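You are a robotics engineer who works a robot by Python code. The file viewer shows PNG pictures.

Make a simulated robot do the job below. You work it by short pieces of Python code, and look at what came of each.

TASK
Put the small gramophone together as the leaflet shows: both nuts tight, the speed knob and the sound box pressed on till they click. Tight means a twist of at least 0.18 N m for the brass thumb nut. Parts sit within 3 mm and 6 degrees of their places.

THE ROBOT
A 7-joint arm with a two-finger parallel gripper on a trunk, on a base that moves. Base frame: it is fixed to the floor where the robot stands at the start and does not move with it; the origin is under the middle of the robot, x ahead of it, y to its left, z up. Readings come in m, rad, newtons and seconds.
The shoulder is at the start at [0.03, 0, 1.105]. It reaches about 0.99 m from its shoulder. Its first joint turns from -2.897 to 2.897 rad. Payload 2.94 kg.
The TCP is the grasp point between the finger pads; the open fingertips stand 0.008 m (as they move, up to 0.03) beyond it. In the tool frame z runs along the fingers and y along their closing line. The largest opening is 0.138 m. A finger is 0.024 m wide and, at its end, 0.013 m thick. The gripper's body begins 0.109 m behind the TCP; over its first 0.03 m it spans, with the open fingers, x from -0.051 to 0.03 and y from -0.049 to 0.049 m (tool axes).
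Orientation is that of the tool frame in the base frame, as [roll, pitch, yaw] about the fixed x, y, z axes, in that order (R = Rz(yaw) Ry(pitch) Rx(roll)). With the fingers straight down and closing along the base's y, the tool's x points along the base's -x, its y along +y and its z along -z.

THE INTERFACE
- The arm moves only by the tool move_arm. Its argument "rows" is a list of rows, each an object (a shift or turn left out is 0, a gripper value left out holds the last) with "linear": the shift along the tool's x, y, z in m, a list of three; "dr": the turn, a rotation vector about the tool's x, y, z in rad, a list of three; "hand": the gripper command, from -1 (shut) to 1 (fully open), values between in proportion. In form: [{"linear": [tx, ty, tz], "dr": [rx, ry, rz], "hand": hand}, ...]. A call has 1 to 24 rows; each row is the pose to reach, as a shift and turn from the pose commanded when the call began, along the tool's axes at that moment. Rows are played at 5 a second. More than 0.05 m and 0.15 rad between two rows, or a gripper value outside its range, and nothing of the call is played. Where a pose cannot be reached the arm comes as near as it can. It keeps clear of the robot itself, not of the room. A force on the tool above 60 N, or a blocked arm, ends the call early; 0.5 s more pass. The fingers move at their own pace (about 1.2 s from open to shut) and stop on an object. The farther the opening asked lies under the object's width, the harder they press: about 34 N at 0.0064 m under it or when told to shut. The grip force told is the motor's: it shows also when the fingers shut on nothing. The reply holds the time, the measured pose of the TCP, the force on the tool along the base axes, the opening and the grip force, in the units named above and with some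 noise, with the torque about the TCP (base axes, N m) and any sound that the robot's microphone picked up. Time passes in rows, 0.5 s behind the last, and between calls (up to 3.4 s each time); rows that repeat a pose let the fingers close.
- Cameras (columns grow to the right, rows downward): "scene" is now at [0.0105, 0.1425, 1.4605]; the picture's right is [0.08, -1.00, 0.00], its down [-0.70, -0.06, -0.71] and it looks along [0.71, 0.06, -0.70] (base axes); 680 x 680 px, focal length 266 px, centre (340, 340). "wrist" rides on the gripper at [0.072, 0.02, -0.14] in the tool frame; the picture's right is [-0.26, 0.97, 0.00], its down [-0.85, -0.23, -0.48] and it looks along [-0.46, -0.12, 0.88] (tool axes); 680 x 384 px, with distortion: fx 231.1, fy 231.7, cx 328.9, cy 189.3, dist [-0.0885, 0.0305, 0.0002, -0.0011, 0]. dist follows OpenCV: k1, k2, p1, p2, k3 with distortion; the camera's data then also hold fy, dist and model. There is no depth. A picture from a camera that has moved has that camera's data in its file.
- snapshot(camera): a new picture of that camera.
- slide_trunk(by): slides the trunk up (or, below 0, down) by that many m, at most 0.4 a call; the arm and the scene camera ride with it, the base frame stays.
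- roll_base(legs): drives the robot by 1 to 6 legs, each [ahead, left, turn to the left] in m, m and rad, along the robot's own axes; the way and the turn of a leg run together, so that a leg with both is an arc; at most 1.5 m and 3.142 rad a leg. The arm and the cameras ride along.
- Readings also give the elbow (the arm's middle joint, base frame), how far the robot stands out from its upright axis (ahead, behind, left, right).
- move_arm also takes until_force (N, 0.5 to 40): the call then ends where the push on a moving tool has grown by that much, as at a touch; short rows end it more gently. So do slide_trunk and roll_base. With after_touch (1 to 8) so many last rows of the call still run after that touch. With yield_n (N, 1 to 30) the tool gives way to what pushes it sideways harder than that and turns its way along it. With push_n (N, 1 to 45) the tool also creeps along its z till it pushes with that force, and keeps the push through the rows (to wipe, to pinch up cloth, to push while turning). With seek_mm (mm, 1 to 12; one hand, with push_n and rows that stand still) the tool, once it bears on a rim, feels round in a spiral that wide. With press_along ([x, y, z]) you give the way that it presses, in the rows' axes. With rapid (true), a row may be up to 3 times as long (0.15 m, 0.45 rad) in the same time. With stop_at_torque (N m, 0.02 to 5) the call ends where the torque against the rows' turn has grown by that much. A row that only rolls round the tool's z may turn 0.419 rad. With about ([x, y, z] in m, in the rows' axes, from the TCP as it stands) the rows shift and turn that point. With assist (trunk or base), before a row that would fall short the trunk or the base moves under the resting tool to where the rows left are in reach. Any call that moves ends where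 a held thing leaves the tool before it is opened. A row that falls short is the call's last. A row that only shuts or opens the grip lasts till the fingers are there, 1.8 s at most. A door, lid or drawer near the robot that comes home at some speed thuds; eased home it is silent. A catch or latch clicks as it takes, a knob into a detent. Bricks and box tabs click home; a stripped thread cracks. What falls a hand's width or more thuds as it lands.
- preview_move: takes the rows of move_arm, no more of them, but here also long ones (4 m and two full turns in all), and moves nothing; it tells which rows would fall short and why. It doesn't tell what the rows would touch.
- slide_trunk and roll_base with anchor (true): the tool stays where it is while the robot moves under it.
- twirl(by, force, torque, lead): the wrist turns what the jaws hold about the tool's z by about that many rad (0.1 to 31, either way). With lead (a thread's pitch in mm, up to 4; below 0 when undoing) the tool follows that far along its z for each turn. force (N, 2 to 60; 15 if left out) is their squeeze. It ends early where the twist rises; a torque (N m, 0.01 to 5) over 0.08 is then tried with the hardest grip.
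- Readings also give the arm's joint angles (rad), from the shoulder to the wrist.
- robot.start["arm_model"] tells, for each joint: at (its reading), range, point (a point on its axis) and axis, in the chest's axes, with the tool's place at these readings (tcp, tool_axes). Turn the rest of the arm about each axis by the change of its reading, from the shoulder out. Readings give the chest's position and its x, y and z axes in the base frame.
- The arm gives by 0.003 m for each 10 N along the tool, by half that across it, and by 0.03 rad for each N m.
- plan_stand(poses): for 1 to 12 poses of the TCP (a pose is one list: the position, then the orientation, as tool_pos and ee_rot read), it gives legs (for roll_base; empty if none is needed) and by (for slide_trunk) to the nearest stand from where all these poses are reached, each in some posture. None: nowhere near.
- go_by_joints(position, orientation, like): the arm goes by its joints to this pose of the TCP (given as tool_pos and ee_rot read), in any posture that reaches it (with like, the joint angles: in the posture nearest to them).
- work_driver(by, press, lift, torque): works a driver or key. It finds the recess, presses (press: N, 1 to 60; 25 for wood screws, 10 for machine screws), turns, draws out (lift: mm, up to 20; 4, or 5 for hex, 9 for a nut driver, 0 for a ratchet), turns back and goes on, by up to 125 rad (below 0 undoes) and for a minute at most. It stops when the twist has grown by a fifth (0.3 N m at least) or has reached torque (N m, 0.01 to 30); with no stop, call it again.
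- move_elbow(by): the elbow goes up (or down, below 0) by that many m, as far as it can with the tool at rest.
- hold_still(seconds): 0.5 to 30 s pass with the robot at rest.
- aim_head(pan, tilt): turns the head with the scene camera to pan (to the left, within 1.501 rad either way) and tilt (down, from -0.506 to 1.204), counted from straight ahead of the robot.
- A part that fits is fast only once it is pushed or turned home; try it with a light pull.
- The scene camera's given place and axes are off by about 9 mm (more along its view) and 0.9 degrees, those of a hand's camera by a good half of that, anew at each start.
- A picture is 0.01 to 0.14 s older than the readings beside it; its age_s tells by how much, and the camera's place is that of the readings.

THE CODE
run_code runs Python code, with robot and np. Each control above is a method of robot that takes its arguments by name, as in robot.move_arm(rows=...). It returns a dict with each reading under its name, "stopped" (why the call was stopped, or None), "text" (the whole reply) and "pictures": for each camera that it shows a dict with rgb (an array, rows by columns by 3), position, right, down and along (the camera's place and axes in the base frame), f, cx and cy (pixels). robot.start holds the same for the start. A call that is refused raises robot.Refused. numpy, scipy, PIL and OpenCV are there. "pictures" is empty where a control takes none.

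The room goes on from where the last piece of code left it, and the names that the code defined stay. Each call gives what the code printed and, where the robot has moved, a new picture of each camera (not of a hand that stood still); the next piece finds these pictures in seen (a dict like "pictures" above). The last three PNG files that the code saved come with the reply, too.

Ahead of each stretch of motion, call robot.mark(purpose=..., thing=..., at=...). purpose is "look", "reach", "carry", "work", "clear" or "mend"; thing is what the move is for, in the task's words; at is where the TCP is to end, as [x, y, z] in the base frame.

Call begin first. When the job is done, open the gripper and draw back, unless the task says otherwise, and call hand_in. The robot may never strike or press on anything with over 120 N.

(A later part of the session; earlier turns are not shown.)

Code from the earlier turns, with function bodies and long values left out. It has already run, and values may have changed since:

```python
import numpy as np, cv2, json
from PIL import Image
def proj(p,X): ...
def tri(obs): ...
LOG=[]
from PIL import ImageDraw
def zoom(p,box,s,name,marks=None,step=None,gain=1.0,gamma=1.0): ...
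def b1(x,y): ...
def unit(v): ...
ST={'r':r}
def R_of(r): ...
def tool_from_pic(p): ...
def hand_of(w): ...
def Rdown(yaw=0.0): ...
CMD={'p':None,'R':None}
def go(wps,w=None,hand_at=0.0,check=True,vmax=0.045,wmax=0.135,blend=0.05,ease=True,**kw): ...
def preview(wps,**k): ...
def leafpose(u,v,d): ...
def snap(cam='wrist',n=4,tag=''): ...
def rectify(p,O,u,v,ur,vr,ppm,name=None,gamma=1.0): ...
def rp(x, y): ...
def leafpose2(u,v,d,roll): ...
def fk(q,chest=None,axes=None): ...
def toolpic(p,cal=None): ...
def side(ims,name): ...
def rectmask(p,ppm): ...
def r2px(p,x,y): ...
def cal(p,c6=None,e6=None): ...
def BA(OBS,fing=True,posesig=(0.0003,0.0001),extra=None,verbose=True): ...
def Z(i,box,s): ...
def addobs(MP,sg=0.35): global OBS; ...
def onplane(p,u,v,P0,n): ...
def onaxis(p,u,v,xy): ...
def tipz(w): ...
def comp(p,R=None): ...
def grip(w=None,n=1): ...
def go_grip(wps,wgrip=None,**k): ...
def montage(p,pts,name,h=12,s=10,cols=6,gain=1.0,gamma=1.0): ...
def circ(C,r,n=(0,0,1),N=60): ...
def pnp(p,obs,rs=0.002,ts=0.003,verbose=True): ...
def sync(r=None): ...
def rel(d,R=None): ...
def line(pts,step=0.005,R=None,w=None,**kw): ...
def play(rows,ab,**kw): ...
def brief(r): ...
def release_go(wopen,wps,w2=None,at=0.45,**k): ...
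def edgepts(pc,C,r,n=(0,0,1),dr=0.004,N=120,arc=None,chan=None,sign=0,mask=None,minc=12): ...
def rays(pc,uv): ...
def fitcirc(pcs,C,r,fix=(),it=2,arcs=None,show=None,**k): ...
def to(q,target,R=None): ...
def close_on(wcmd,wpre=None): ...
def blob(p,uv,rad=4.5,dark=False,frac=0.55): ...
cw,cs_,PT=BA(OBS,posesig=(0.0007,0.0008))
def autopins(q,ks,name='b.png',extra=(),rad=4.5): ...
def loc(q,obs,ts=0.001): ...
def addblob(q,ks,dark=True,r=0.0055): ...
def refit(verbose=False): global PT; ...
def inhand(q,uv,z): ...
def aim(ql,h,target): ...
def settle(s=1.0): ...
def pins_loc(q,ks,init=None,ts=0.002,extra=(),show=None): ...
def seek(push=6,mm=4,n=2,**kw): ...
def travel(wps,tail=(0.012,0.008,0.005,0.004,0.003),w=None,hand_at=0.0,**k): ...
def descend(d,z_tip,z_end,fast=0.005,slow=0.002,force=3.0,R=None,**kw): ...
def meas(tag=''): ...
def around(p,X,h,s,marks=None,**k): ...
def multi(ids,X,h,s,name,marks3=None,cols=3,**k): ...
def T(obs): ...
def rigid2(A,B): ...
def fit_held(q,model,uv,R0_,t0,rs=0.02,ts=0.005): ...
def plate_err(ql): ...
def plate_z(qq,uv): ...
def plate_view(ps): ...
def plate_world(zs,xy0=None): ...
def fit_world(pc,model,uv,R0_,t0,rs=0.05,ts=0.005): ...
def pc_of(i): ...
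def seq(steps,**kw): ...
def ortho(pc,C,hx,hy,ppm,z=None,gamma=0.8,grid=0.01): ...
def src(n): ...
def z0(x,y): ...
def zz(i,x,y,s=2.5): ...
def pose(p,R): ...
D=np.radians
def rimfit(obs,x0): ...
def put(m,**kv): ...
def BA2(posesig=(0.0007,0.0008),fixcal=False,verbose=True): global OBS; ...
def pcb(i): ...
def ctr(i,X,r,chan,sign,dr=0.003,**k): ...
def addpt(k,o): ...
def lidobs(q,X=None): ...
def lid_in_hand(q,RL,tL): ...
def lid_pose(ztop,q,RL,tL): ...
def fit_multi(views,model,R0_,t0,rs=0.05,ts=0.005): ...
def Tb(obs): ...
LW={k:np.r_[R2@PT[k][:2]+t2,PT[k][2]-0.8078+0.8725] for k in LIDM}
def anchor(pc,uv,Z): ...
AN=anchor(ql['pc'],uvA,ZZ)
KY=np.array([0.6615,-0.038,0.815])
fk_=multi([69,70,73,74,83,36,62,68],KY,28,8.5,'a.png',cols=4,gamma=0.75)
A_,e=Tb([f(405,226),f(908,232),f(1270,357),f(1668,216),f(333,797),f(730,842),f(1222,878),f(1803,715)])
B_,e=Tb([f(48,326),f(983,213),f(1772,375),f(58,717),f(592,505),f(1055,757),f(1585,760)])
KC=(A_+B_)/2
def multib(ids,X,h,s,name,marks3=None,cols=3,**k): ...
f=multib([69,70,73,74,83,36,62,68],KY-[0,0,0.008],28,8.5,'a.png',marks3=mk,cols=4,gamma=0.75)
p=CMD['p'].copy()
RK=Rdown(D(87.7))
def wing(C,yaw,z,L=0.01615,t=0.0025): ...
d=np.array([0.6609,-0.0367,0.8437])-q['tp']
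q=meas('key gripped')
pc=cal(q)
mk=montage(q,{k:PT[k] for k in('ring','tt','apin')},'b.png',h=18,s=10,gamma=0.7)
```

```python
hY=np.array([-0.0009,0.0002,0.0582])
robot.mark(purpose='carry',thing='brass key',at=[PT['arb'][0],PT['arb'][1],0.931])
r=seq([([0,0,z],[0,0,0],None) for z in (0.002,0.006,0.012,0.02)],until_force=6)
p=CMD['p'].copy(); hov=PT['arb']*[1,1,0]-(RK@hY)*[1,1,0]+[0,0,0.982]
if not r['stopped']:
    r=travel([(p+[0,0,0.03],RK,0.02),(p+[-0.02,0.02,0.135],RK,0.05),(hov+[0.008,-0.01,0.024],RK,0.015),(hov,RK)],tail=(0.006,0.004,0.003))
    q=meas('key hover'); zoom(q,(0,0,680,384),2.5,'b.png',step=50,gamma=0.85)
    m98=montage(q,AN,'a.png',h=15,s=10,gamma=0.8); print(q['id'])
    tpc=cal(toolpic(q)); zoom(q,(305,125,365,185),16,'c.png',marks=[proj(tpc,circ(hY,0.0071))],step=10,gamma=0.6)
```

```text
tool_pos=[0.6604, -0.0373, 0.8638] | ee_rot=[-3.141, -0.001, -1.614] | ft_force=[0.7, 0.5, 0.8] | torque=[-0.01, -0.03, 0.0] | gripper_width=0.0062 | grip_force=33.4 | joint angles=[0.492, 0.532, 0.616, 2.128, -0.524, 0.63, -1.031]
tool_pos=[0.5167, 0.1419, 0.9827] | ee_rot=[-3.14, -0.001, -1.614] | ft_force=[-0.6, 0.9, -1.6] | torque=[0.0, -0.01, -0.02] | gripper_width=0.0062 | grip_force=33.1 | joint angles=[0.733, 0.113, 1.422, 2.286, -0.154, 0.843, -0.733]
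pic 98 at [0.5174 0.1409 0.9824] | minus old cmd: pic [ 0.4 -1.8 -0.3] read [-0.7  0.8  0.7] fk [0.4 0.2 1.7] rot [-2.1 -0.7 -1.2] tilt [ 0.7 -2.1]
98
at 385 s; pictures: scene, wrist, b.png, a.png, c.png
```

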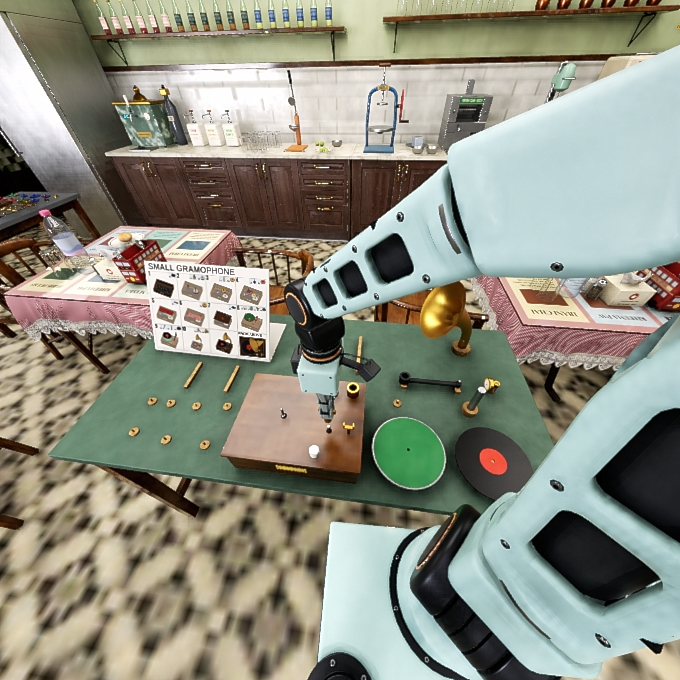

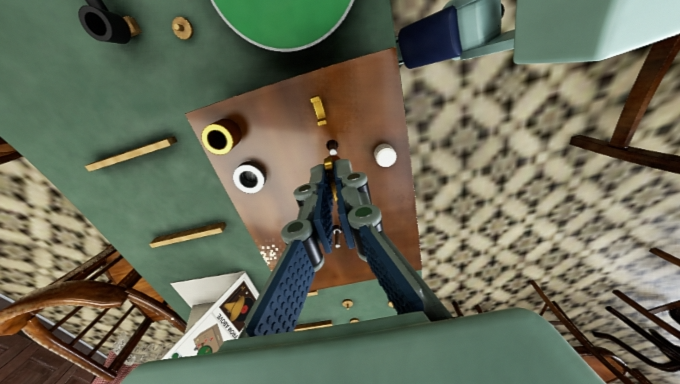

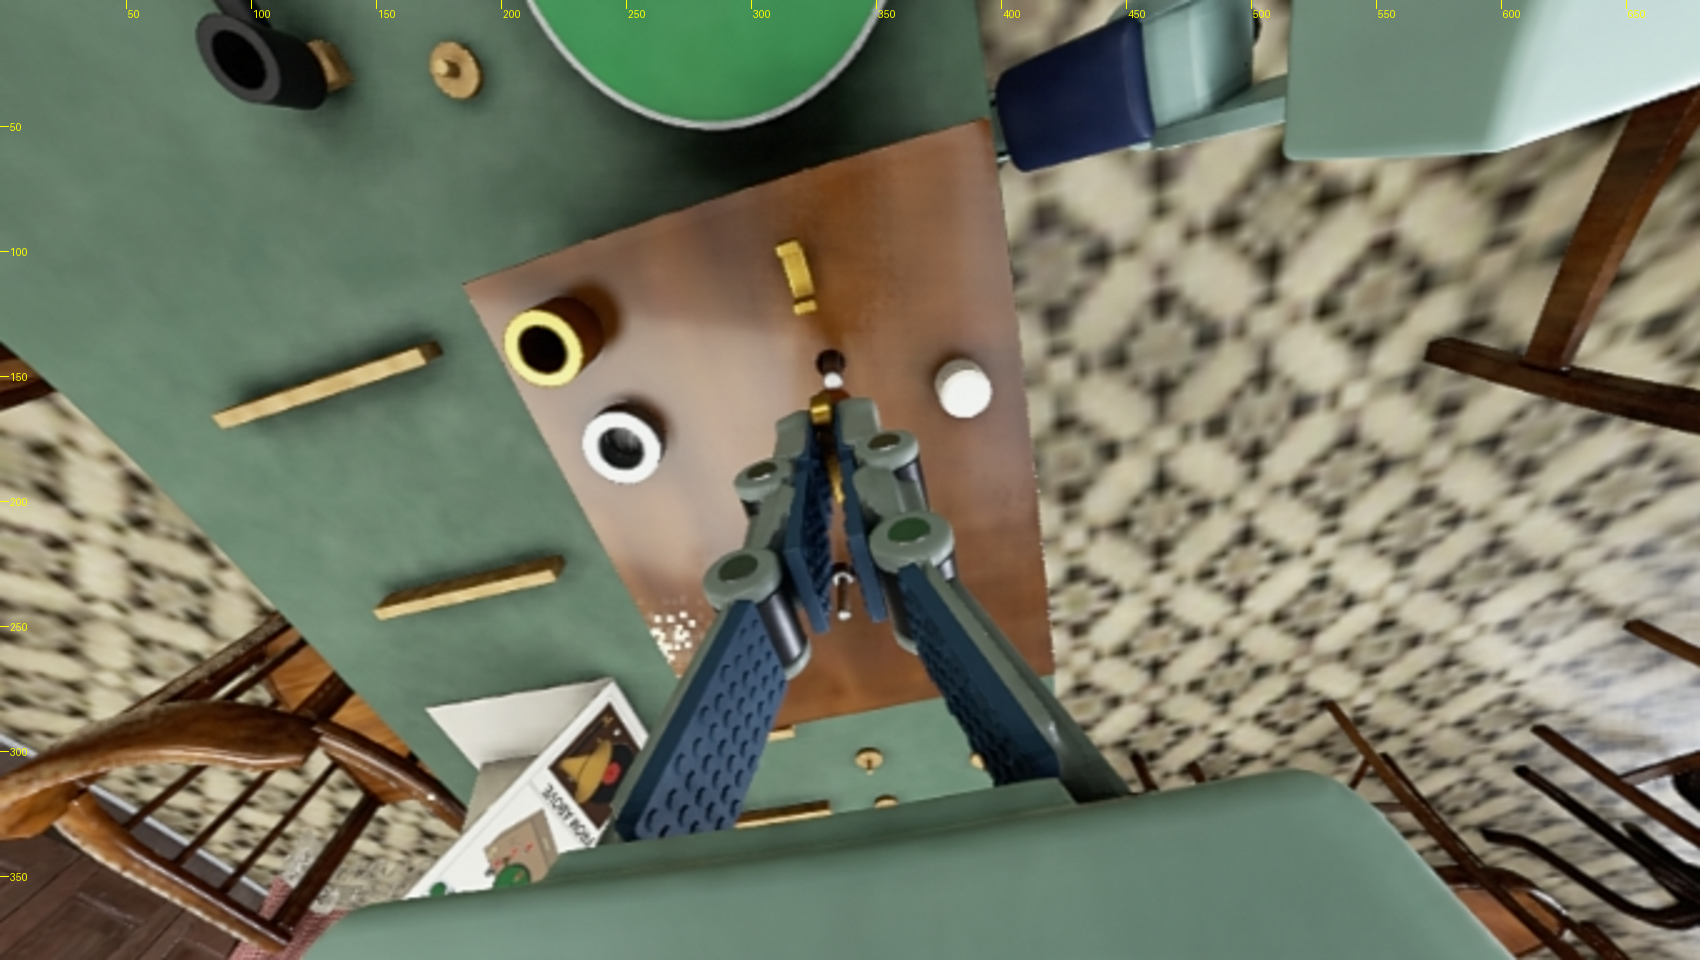

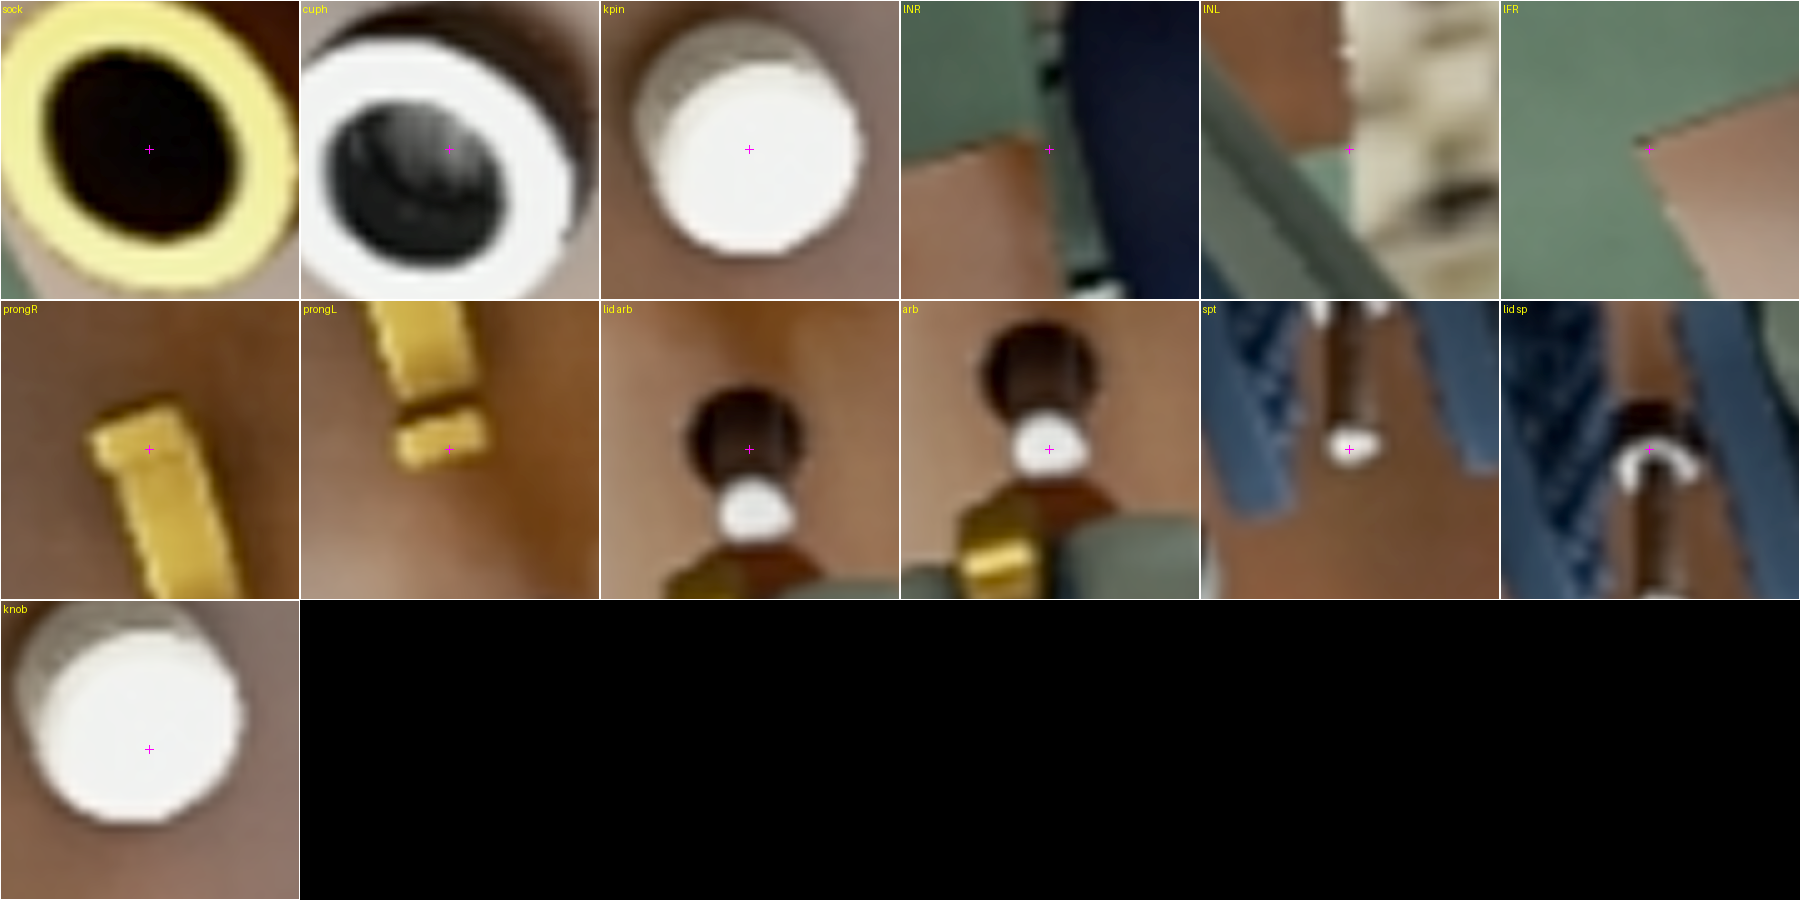

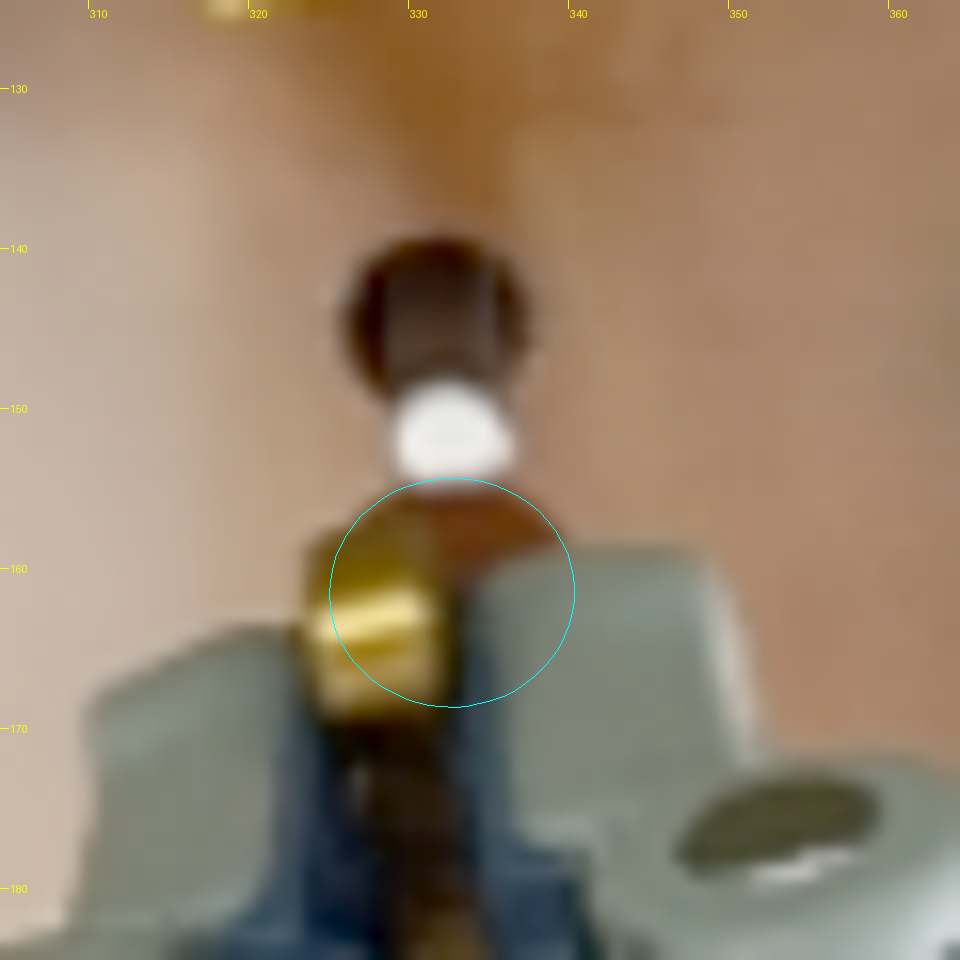

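```python
ql=loc(q,[(PT['arb'],*m98('arb',1049,446)[1:]),(PT['spt'],*m98('spt',1353,446)[1:]),(PT['ring'],*ctr(98,PT['ring'],0.0095,[1,1,1],1,dr=0.003)[0][1:])])
uv98={k:m98(k,*xy)[1:] for k,xy in {'lNR':(1034,139),'lFR':(1634,146),'prongR':(137,436),'prongL':(441,438),'lid arb':(745,441),'arb':(1049,446),'spt':(1353,446)}.items()}
uv98['sock']=ctr(98,AN['sock'],0.0102,[1,1,0],1,dr=0.004)[0][1:]
ZZ=dict(LW);ZZ['arb']=PT['arb'];ZZ['spt']=PT['spt'];ZZ['cupF']=np.array([0.622,0.1485,0.8865]);ZZ['knob']=np.array([0.464,0.168,0.8905])
uv98['cupF']=ctr(98,ZZ['cupF'],0.0182,[1,1,1],-1,dr=0.003)[0][1:]
A2=anchor(ql['pc'],uv98,ZZ); print({k:np.round(v,4) for k,v in A2.items()})
hY=np.array([-0.001,0.0002,0.0582])
d=aim(ql,hY,A2['arb']); dz=0.958-ql['tp'][2]
r=seq([([d[0]*f,d[1]*f,dz*g],[0,0,0],None) for f,g in [(0.5,0.12),(1,0.3),(1,0.5),(1,0.7),(1,0.87),(1,1)]],until_force=3)
q=meas('key at tip')
m99=montage(q,A2,'a.png',h=15,s=10,gamma=0.8)
tpc=cal(toolpic(q)); zoom(q,(305,125,365,185),16,'c.png',marks=[proj(tpc,circ(hY,0.0071))],step=10,gamma=0.6)
```

```text
pnp tool [0.5176 0.1407 0.9831] tilt [ 0.7 -2.1] vs reported [ 0.21 -0.14  0.71] rms px 0.12
{'lNR': array([0.4312, 0.0668, 0.8725]), 'lFR': array([0.6601, 0.0583, 0.8734]), 'prongR': array([0.5167, 0.0853, 0.9129]), 'prongL': array([0.5172, 0.1065, 0.9131]), 'lid arb': array([0.5181, 0.1419, 0.8724]), 'arb': array([0.5172, 0.1418, 0.8974]), 'spt': array([0.5471, 0.2579, 0.9059]), 'sock': array([0.625 , 0.0922, 0.9005]), 'cupF': array([0.6216, 0.1471, 0.8865])}
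part at [0.5175 0.1416 0.9249] shift mm [-0.28  0.14]
tool_pos=[0.516, 0.142, 0.957] | ee_rot=[-3.14, 0.0, -1.614] | ft_force=[0.0, -0.1, -1.0] | torque=[0.01, 0.01, -0.01] | gripper_width=0.0062 | grip_force=33.4 | joint angles=[0.553, 0.216, 1.278, 2.321, -0.298, 0.778, -0.588]
pic 99 at [0.5166 0.1415 0.9569] | minus old cmd: pic [-0.7  0.4 -1.4] read [-1.1  1.  -0.3] fk [-0.5  0.8  0. ] rot [ 0.6  0.7 -1.6] tilt [-0.5 -0. ]
at 386 s; pictures: scene, wrist, a.png, c.png
```

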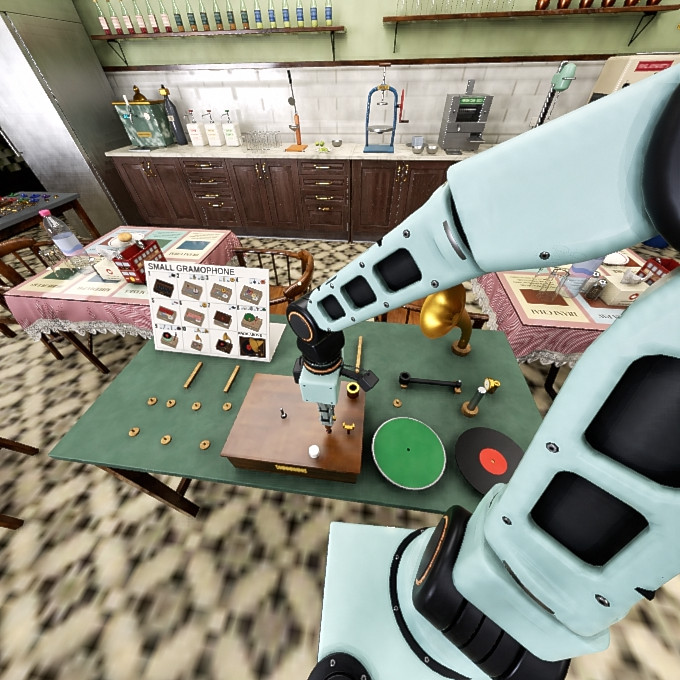

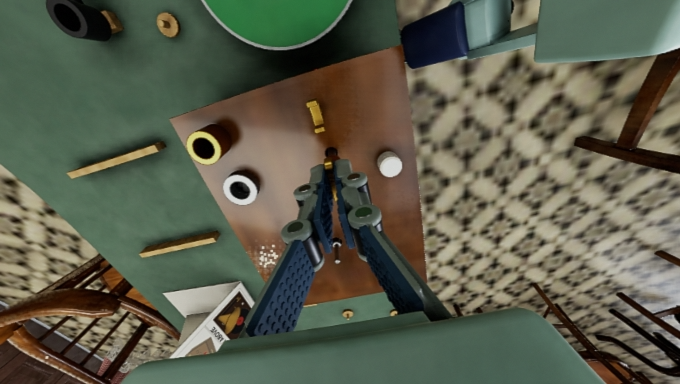

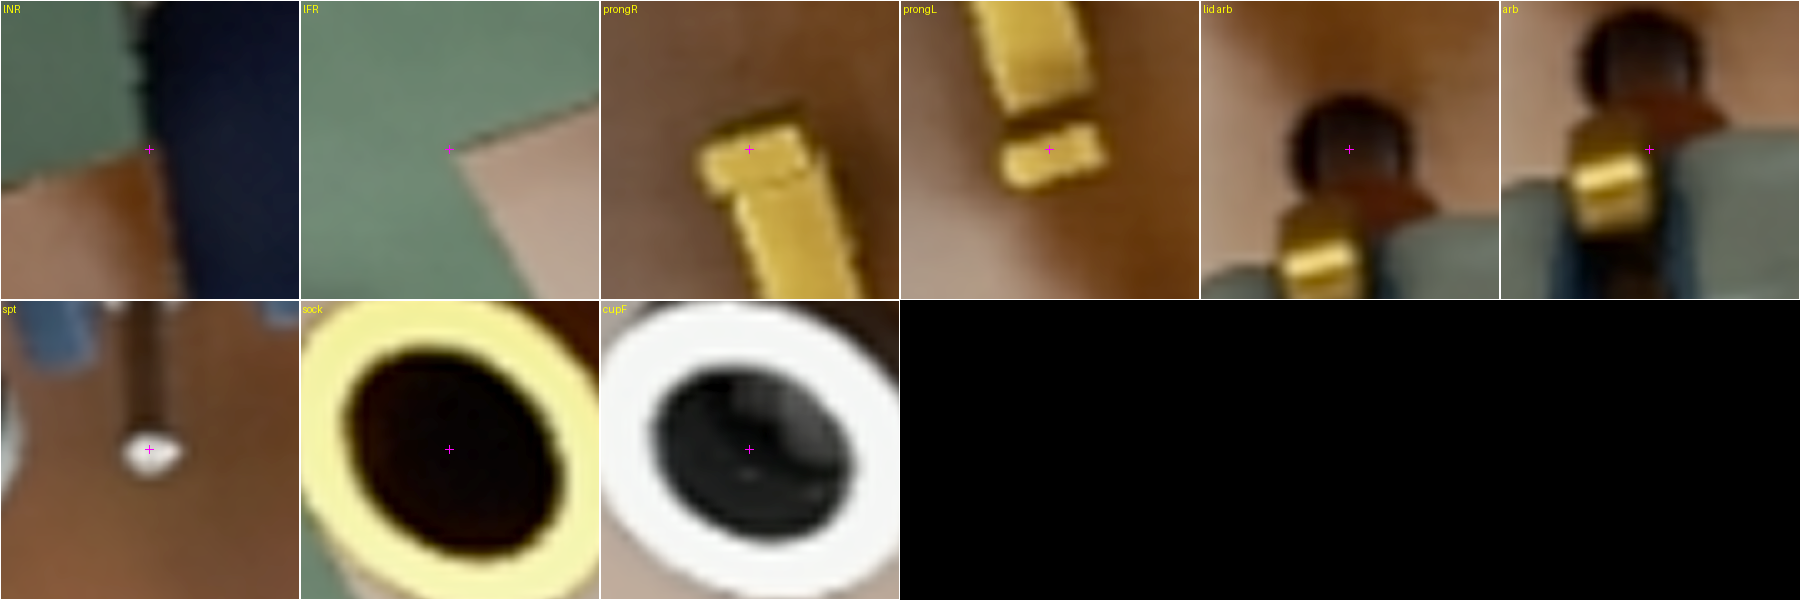

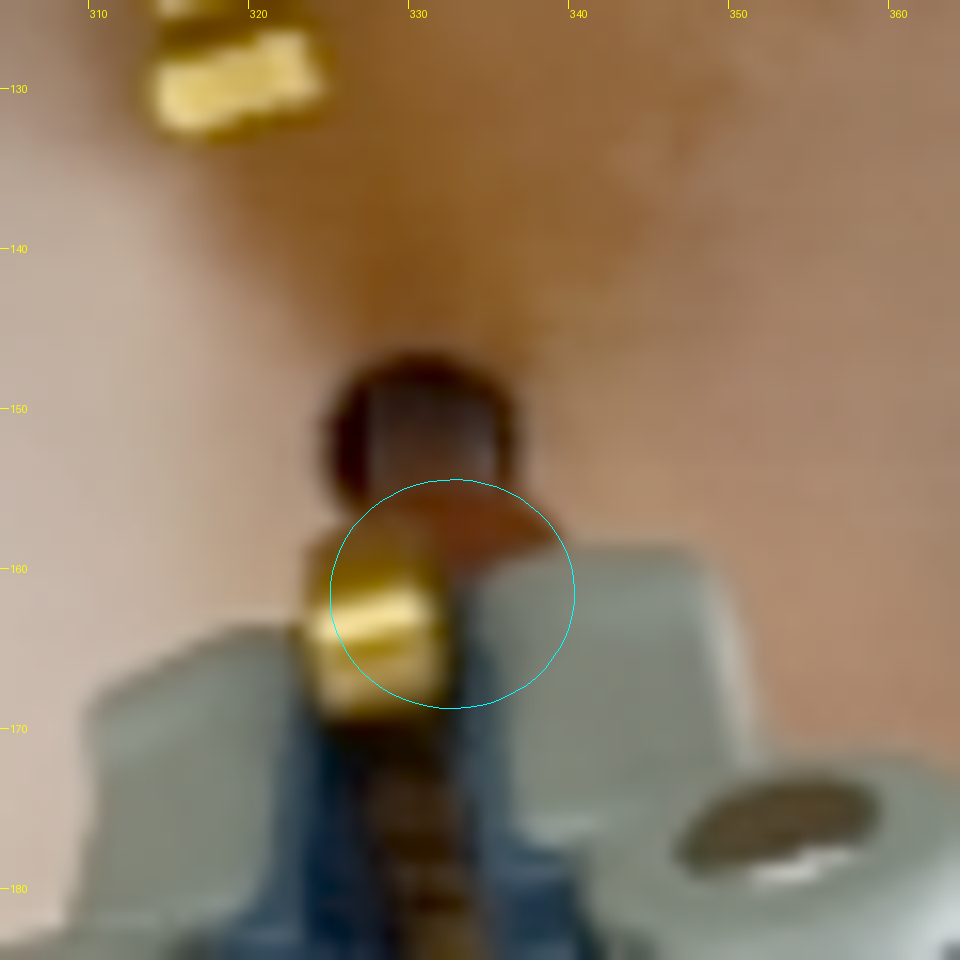

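```python
uv99={k:m99(k,*xy)[1:] for k,xy in {'lFR':(451,153),'prongR':(753,159),'prongL':(1053,156),'lid arb':(1351,154),'spt':(152,453)}.items()}
uv99['sock']=ctr(99,A2['sock'],0.0102,[1,1,0],1,dr=0.004)[0][1:];uv99['cupF']=ctr(99,A2['cupF'],0.0182,[1,1,1],-1,dr=0.003)[0][1:]
ql=loc(q,[(A2[k],*uv99[k]) for k in uv99]); d=aim(ql,hY,A2['arb'])
CMD['p']=ql['tp'].copy()
zs=[-0.0003,-0.001,-0.002,-0.003,-0.004,-0.006,-0.009,-0.012,-0.015,-0.018,-0.020,-0.022,-0.0235,-0.025,-0.0265,-0.028]
r=seq([([d[0],d[1],z],[0,0,0],None) for z in zs],until_force=3.5)
q=meas('key down'); zoom(q,(250,90,420,220),9,'c.png',step=10,gamma=0.7)
```

```text
pnp tool [0.5167 0.1409 0.9568] tilt [-0.5  0.1] vs reported [ 0.08 -0.57 -0.08] rms px 0.11
part at [0.5165 0.1419 0.8986] shift mm [ 0.7  -0.17]
tool_pos=[0.5161, 0.1417, 0.9298] | ee_rot=[-3.14, -0.001, -1.614] | ft_force=[-0.2, -0.1, 1.2] | torque=[0.0, -0.01, -0.05] | gripper_width=0.0062 | grip_force=33.4 | joint angles=[0.422, 0.293, 1.157, 2.349, -0.417, 0.716, -0.482]
   >> stopped in row 16: the force on the tool changed by as much as was asked; the commanded pose now lies on the row's line, as far along as the tool got
pic 100 at [0.5167 0.1408 0.9301] | minus old cmd: pic [-1.2 -0.8  0.1] read [-1.3  0.9 -0.1] fk [-0.9  0.   0.7] rot [-0.7  0.2 -0.9] tilt [-0.2 -1.1]
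at 390 s; pictures: scene, wrist, c.png
```

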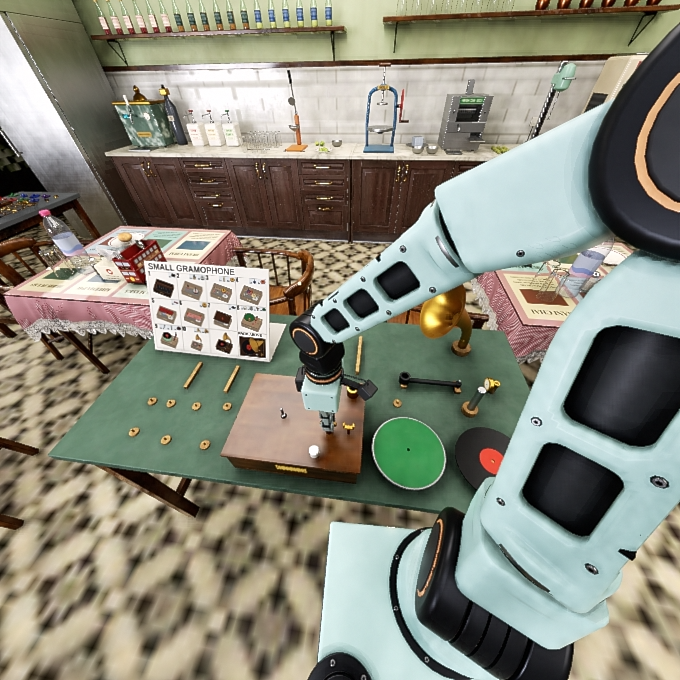

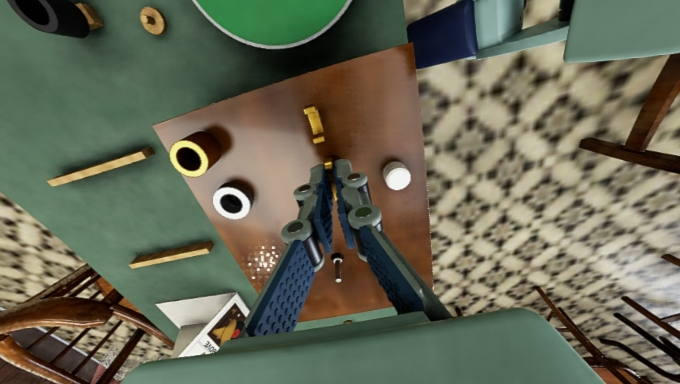

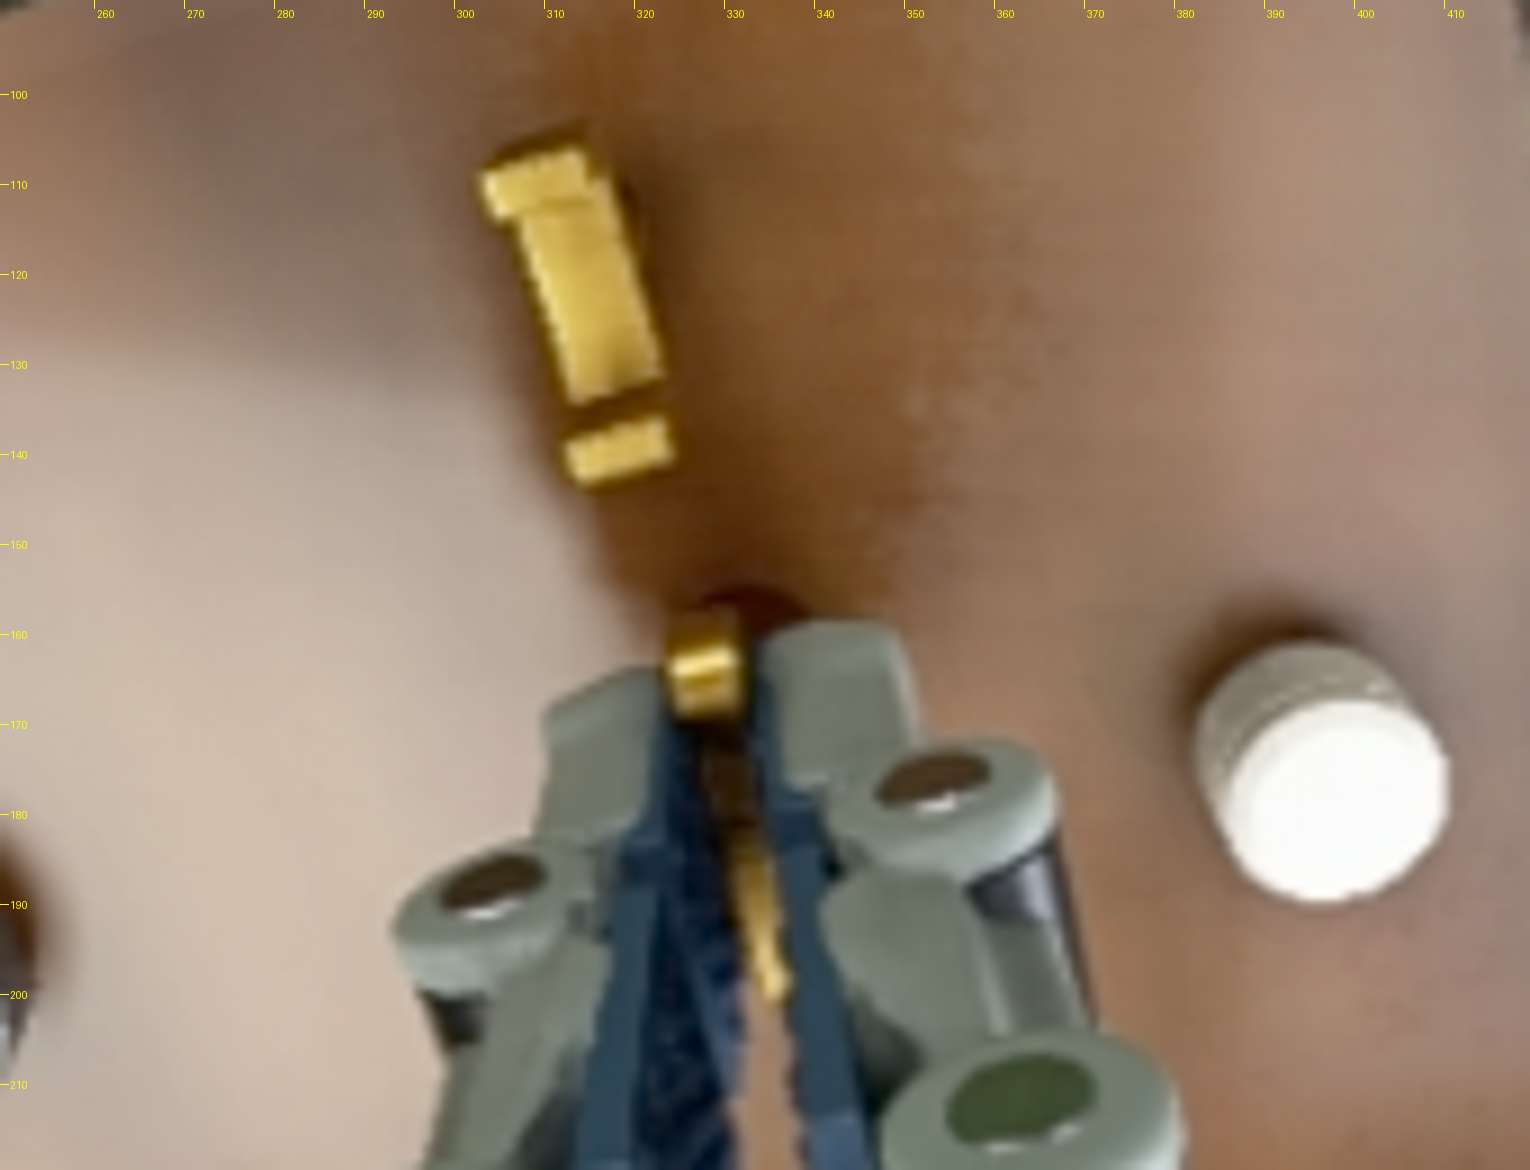

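```python
def floormap(ids,xr,yr,ppm,name,z=0.0):
    ims=[]
    for i in ids:
        pc=cal(LOG[i]);xs=np.arange(xr[1],xr[0],-1/ppm);ys=np.arange(yr[1],yr[0],-1/ppm);YY,XX=np.meshgrid(ys,xs)
        X=np.stack([XX,YY,np.full_like(XX,z)],-1).reshape(-1,3);dd=(X-pc['position'])@pc['along'];rr=np.linalg.norm(X-pc['position'],axis=1)
        m=proj(pc,X).astype(np.float32);m[dd/rr<0.42]=-10;m=m.reshape(XX.shape+(2,))
        im=Image.fromarray(cv2.remap(pc['rgb'],m[...,0],m[...,1],cv2.INTER_LINEAR));d=ImageDraw.Draw(im)
        for t in np.arange(-2,2,0.5):
            d.line([0,(xr[1]-t)*ppm,im.width,(xr[1]-t)*ppm],fill=(0,255,255));d.text((2,(xr[1]-t)*ppm),f'x={t}',fill=(255,255,0))
            d.line([(yr[1]-t)*ppm,0,(yr[1]-t)*ppm,im.height],fill=(0,255,255));d.text(((yr[1]-t)*ppm,2),f'y={t}',fill=(255,255,0))
        cx,cy=(yr[1]+0.05)*ppm,(xr[1]+0.28)*ppm;d.ellipse([cx-.283*ppm,cy-.283*ppm,cx+.283*ppm,cy+.283*ppm],outline=(255,0,255))
        ims.append(im)
    side(ims,name)
floormap([100,74,61],(-1.4,0.6),(-1.1,1.1),290,'a.png')
tpc=cal(toolpic(LOG[100]))
im=Image.fromarray(rectify(tpc,np.array([0.013,0,0]),np.array([0,0,1.]),np.array([0,1.,0]),(-0.09,0.04),(-0.04,0.04),12000,gamma=0.8));d=ImageDraw.Draw(im)
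for t in np.arange(-0.08,0.04,0.01): d.line([(t+0.09)*12000,0,(t+0.09)*12000,12],fill=(255,255,0));d.text(((t+0.09)*12000+2,12),f'{t*1e3:.0f}',fill=(255,255,0))
for t in np.arange(-0.035,0.04,0.005): d.line([0,(0.04-t)*12000,im.width,(0.04-t)*12000],fill=(255,255,0) if abs(t*100-round(t*100))<1e-6 else (120,120,0));d.text((2,(0.04-t)*12000),f'{t*1e3:.0f}',fill=(255,255,0))
im.save('b.png')
f=multib([62,61,96,97,82,73],np.array([0.5152,-0.0514,0.805]),110,2.9,'c.png',gamma=0.7)
```

```text
at 390 s; pictures: a.png, b.png, c.png
```

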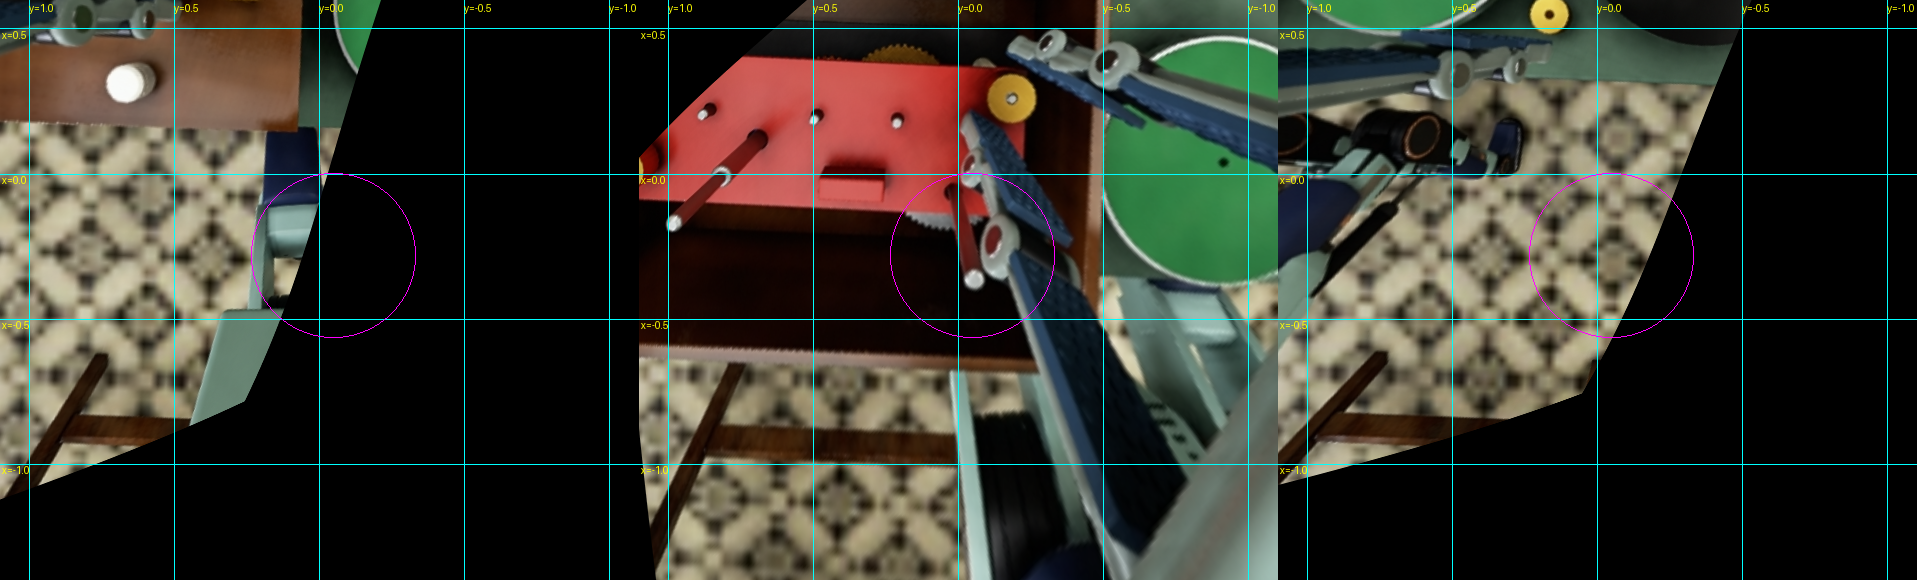

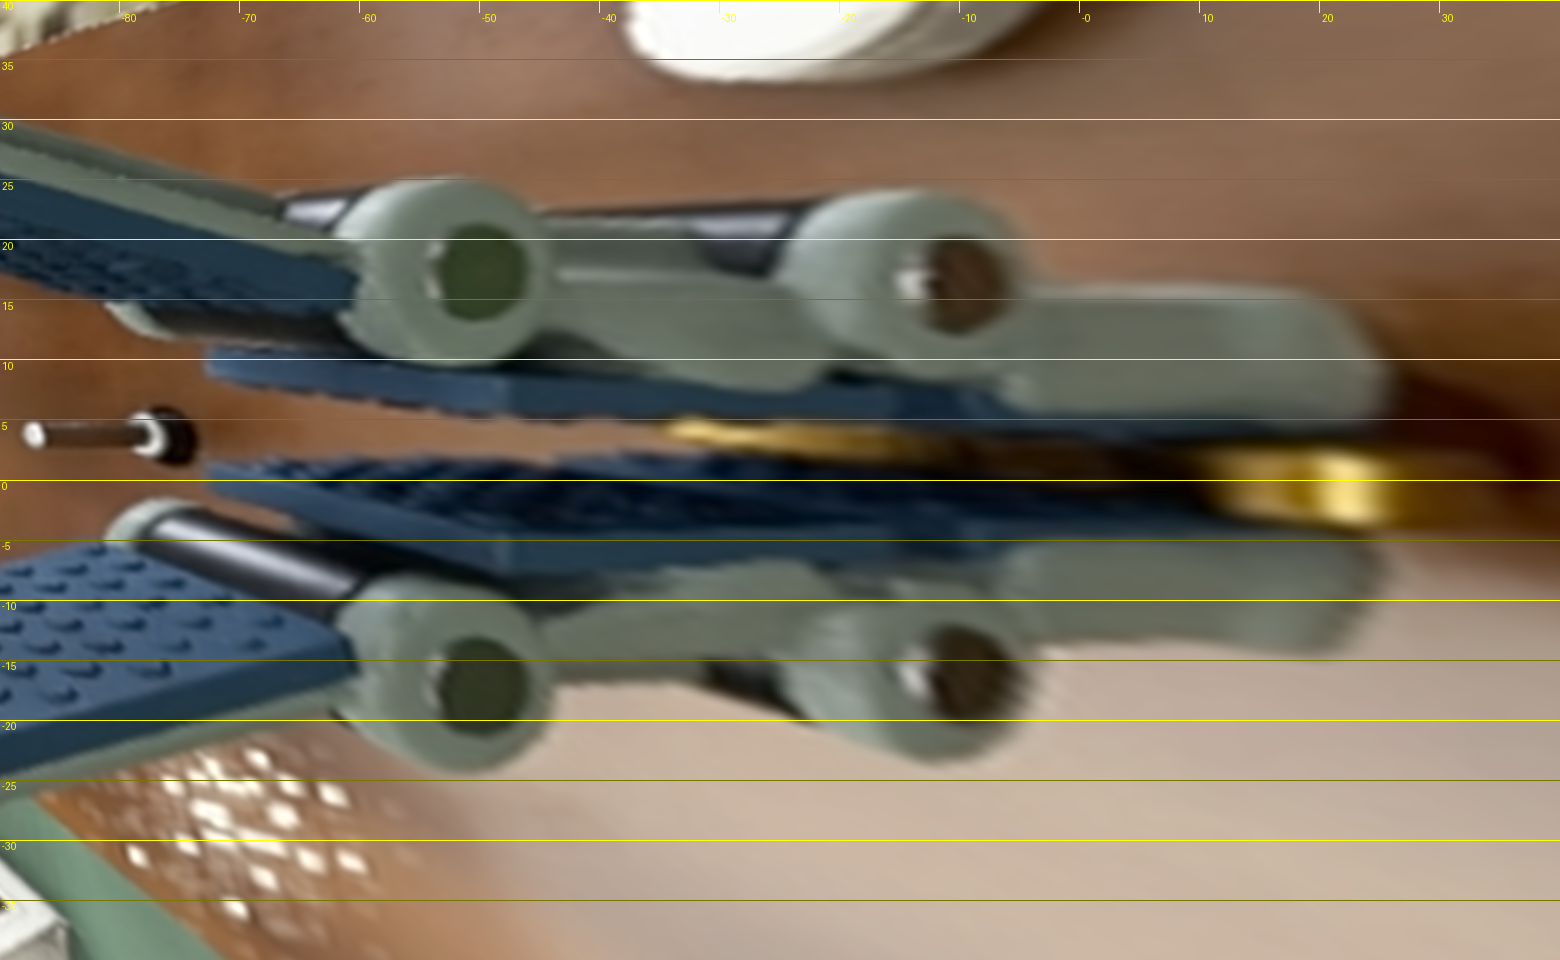

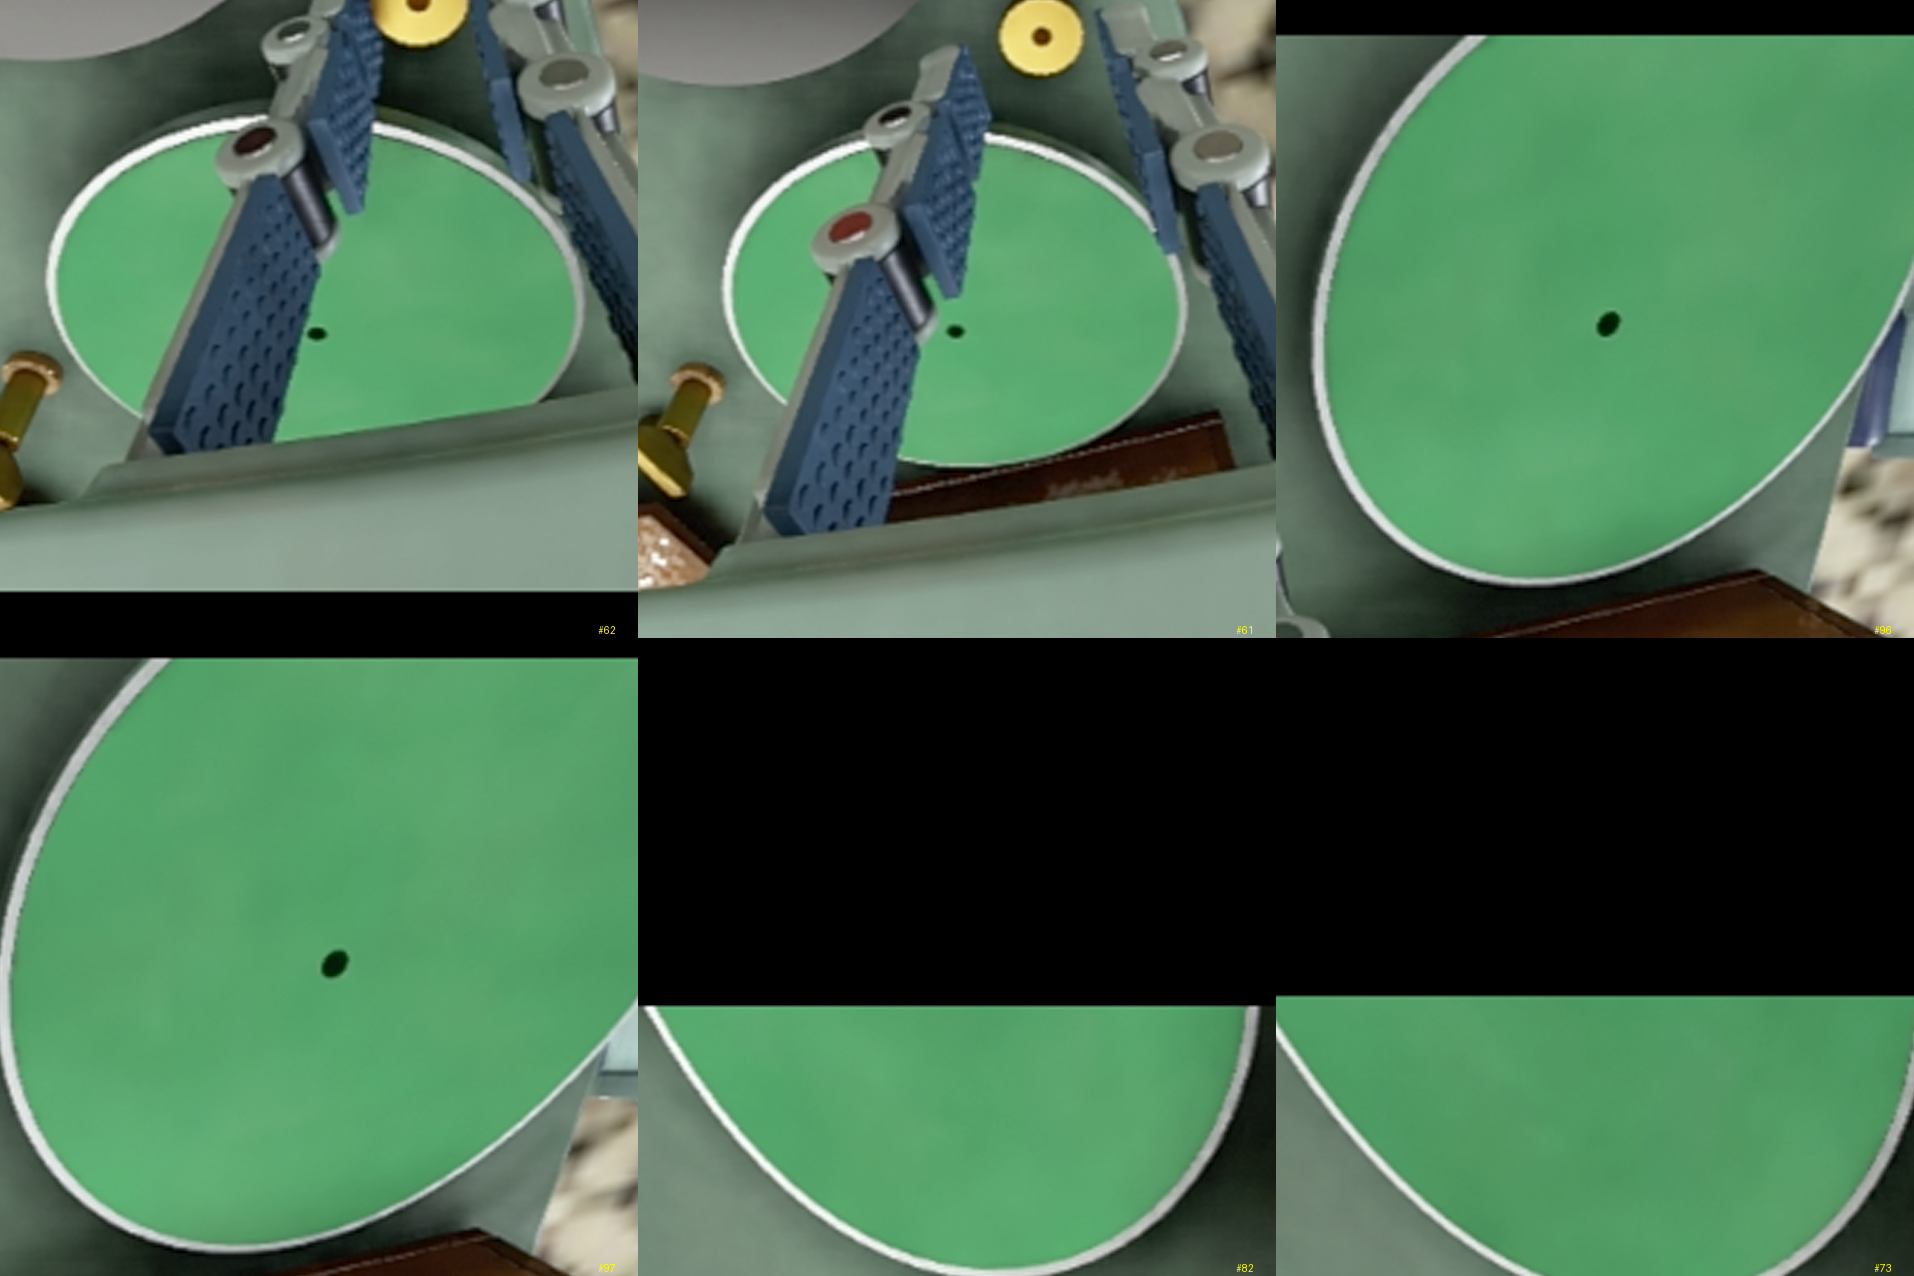

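```python
def Tc(obs):
    X,e=tri([(cal(LOG[i]),u,v) for i,u,v in obs]); return X,np.round(np.array(e)*1e3,1)
print('rear foot',Tc([(74,91,186),(100,580,143),(61,584,184)]))
robot.mark(purpose='clear',thing='brass key',at=[0.517,0.141,0.99])
r=seq([([0,0,0],[0,0,0],0.008),([0,0,0],[0,0,0],0.016),([0,0,0],[0,0,0],0.016)])
p=CMD['p'].copy()
r=go([(p+[0,0,0.055],None)],vmax=0.025)
qK=meas('key released'); zoom(qK,(200,60,460,290),6,'a.png',step=20,gamma=0.75)
robot.mark(purpose='reach',thing='green turntable',at=[0.385,-0.051,0.808])
r=robot.roll_base(legs=[[-0.399,0.045,-0.007]]); ST['r']=r; print(r['text']); sync()
qs=snap('scene',4,'stand3'); qw=meas('stand3')
zoom(qs,(200,200,520,420),5,'b.png',step=20,gamma=0.85); print(qK['id'],qs['id'],qw['id'])
```

```text
rear foot (array([-0.5961,  0.7313,  0.0262]), array([6.7, 3.9, 5.2]))
tool_pos=[0.516, 0.1417, 0.9297] | ee_rot=[-3.14, -0.001, -1.614] | ft_force=[1.0, 0.1, -0.1] | torque=[0.0, 0.0, 0.01] | gripper_width=0.0159 | grip_force=0.1 | joint angles=[0.422, 0.293, 1.157, 2.349, -0.417, 0.716, -0.482]
   >> mean force: [-0.34, -0.12, 0.01]
tool_pos=[0.5157, 0.1418, 0.9838] | ee_rot=[-3.14, 0.0, -1.614] | ft_force=[0.0, 0.6, 0.5] | torque=[0.02, -0.02, 0.02] | gripper_width=0.0159 | grip_force=0.0 | joint angles=[0.747, 0.077, 1.422, 2.286, -0.105, 0.846, -0.778]
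pic 101 at [0.5166 0.141  0.9849] | minus old cmd: pic [ 0.8 -0.4 -0.3] read [-1.   1.  -1.3] fk [-0.3  0.4  0.8] rot [-0.1 -0.1 -1.3] tilt [ 0.1 -0.8]
t: 395.6
tool_pos: [0.12, 0.1844, 0.9848]
ee_rot: [-3.14, -0.001, -1.608]
ft_force: [-0.1, -0.2, 0.8]
torque: [0.0, -0.02, -0.02]
gripper_width: 0.0159
grip_force: 0.0
joint angles: [0.747, 0.079, 1.422, 2.286, -0.106, 0.846, -0.778]
elbow: [-0.0913, -0.0067, 1.4653]
trunk travel left (down, up): [-0.325, 0.129]
robot x, y, heading: [-0.1685, -0.0124, 0.015]
stands out: [0.342, 0.283, 0.283, 0.283]
chest position: [-0.1688, -0.0123, 1.1051]
chest axes: [[0.9999, 0.0107, 0.0001], [-0.0107, 0.9999, 0.0], [-0.0001, 0.0, 1.0]]
head pan, tilt: [0.082, 0.777]
pic 103 at [0.12   0.1831 0.9847] | minus old cmd: pic [ 0.4 -1.  -0.4] read [-0.4  1.   0.4] fk [-1.7 -1.   1.3] rot [0. 0. 0.] tilt [ 1.6 -1.2]
101 102 103
at 396 s; pictures: scene, wrist, a.png, b.png
```

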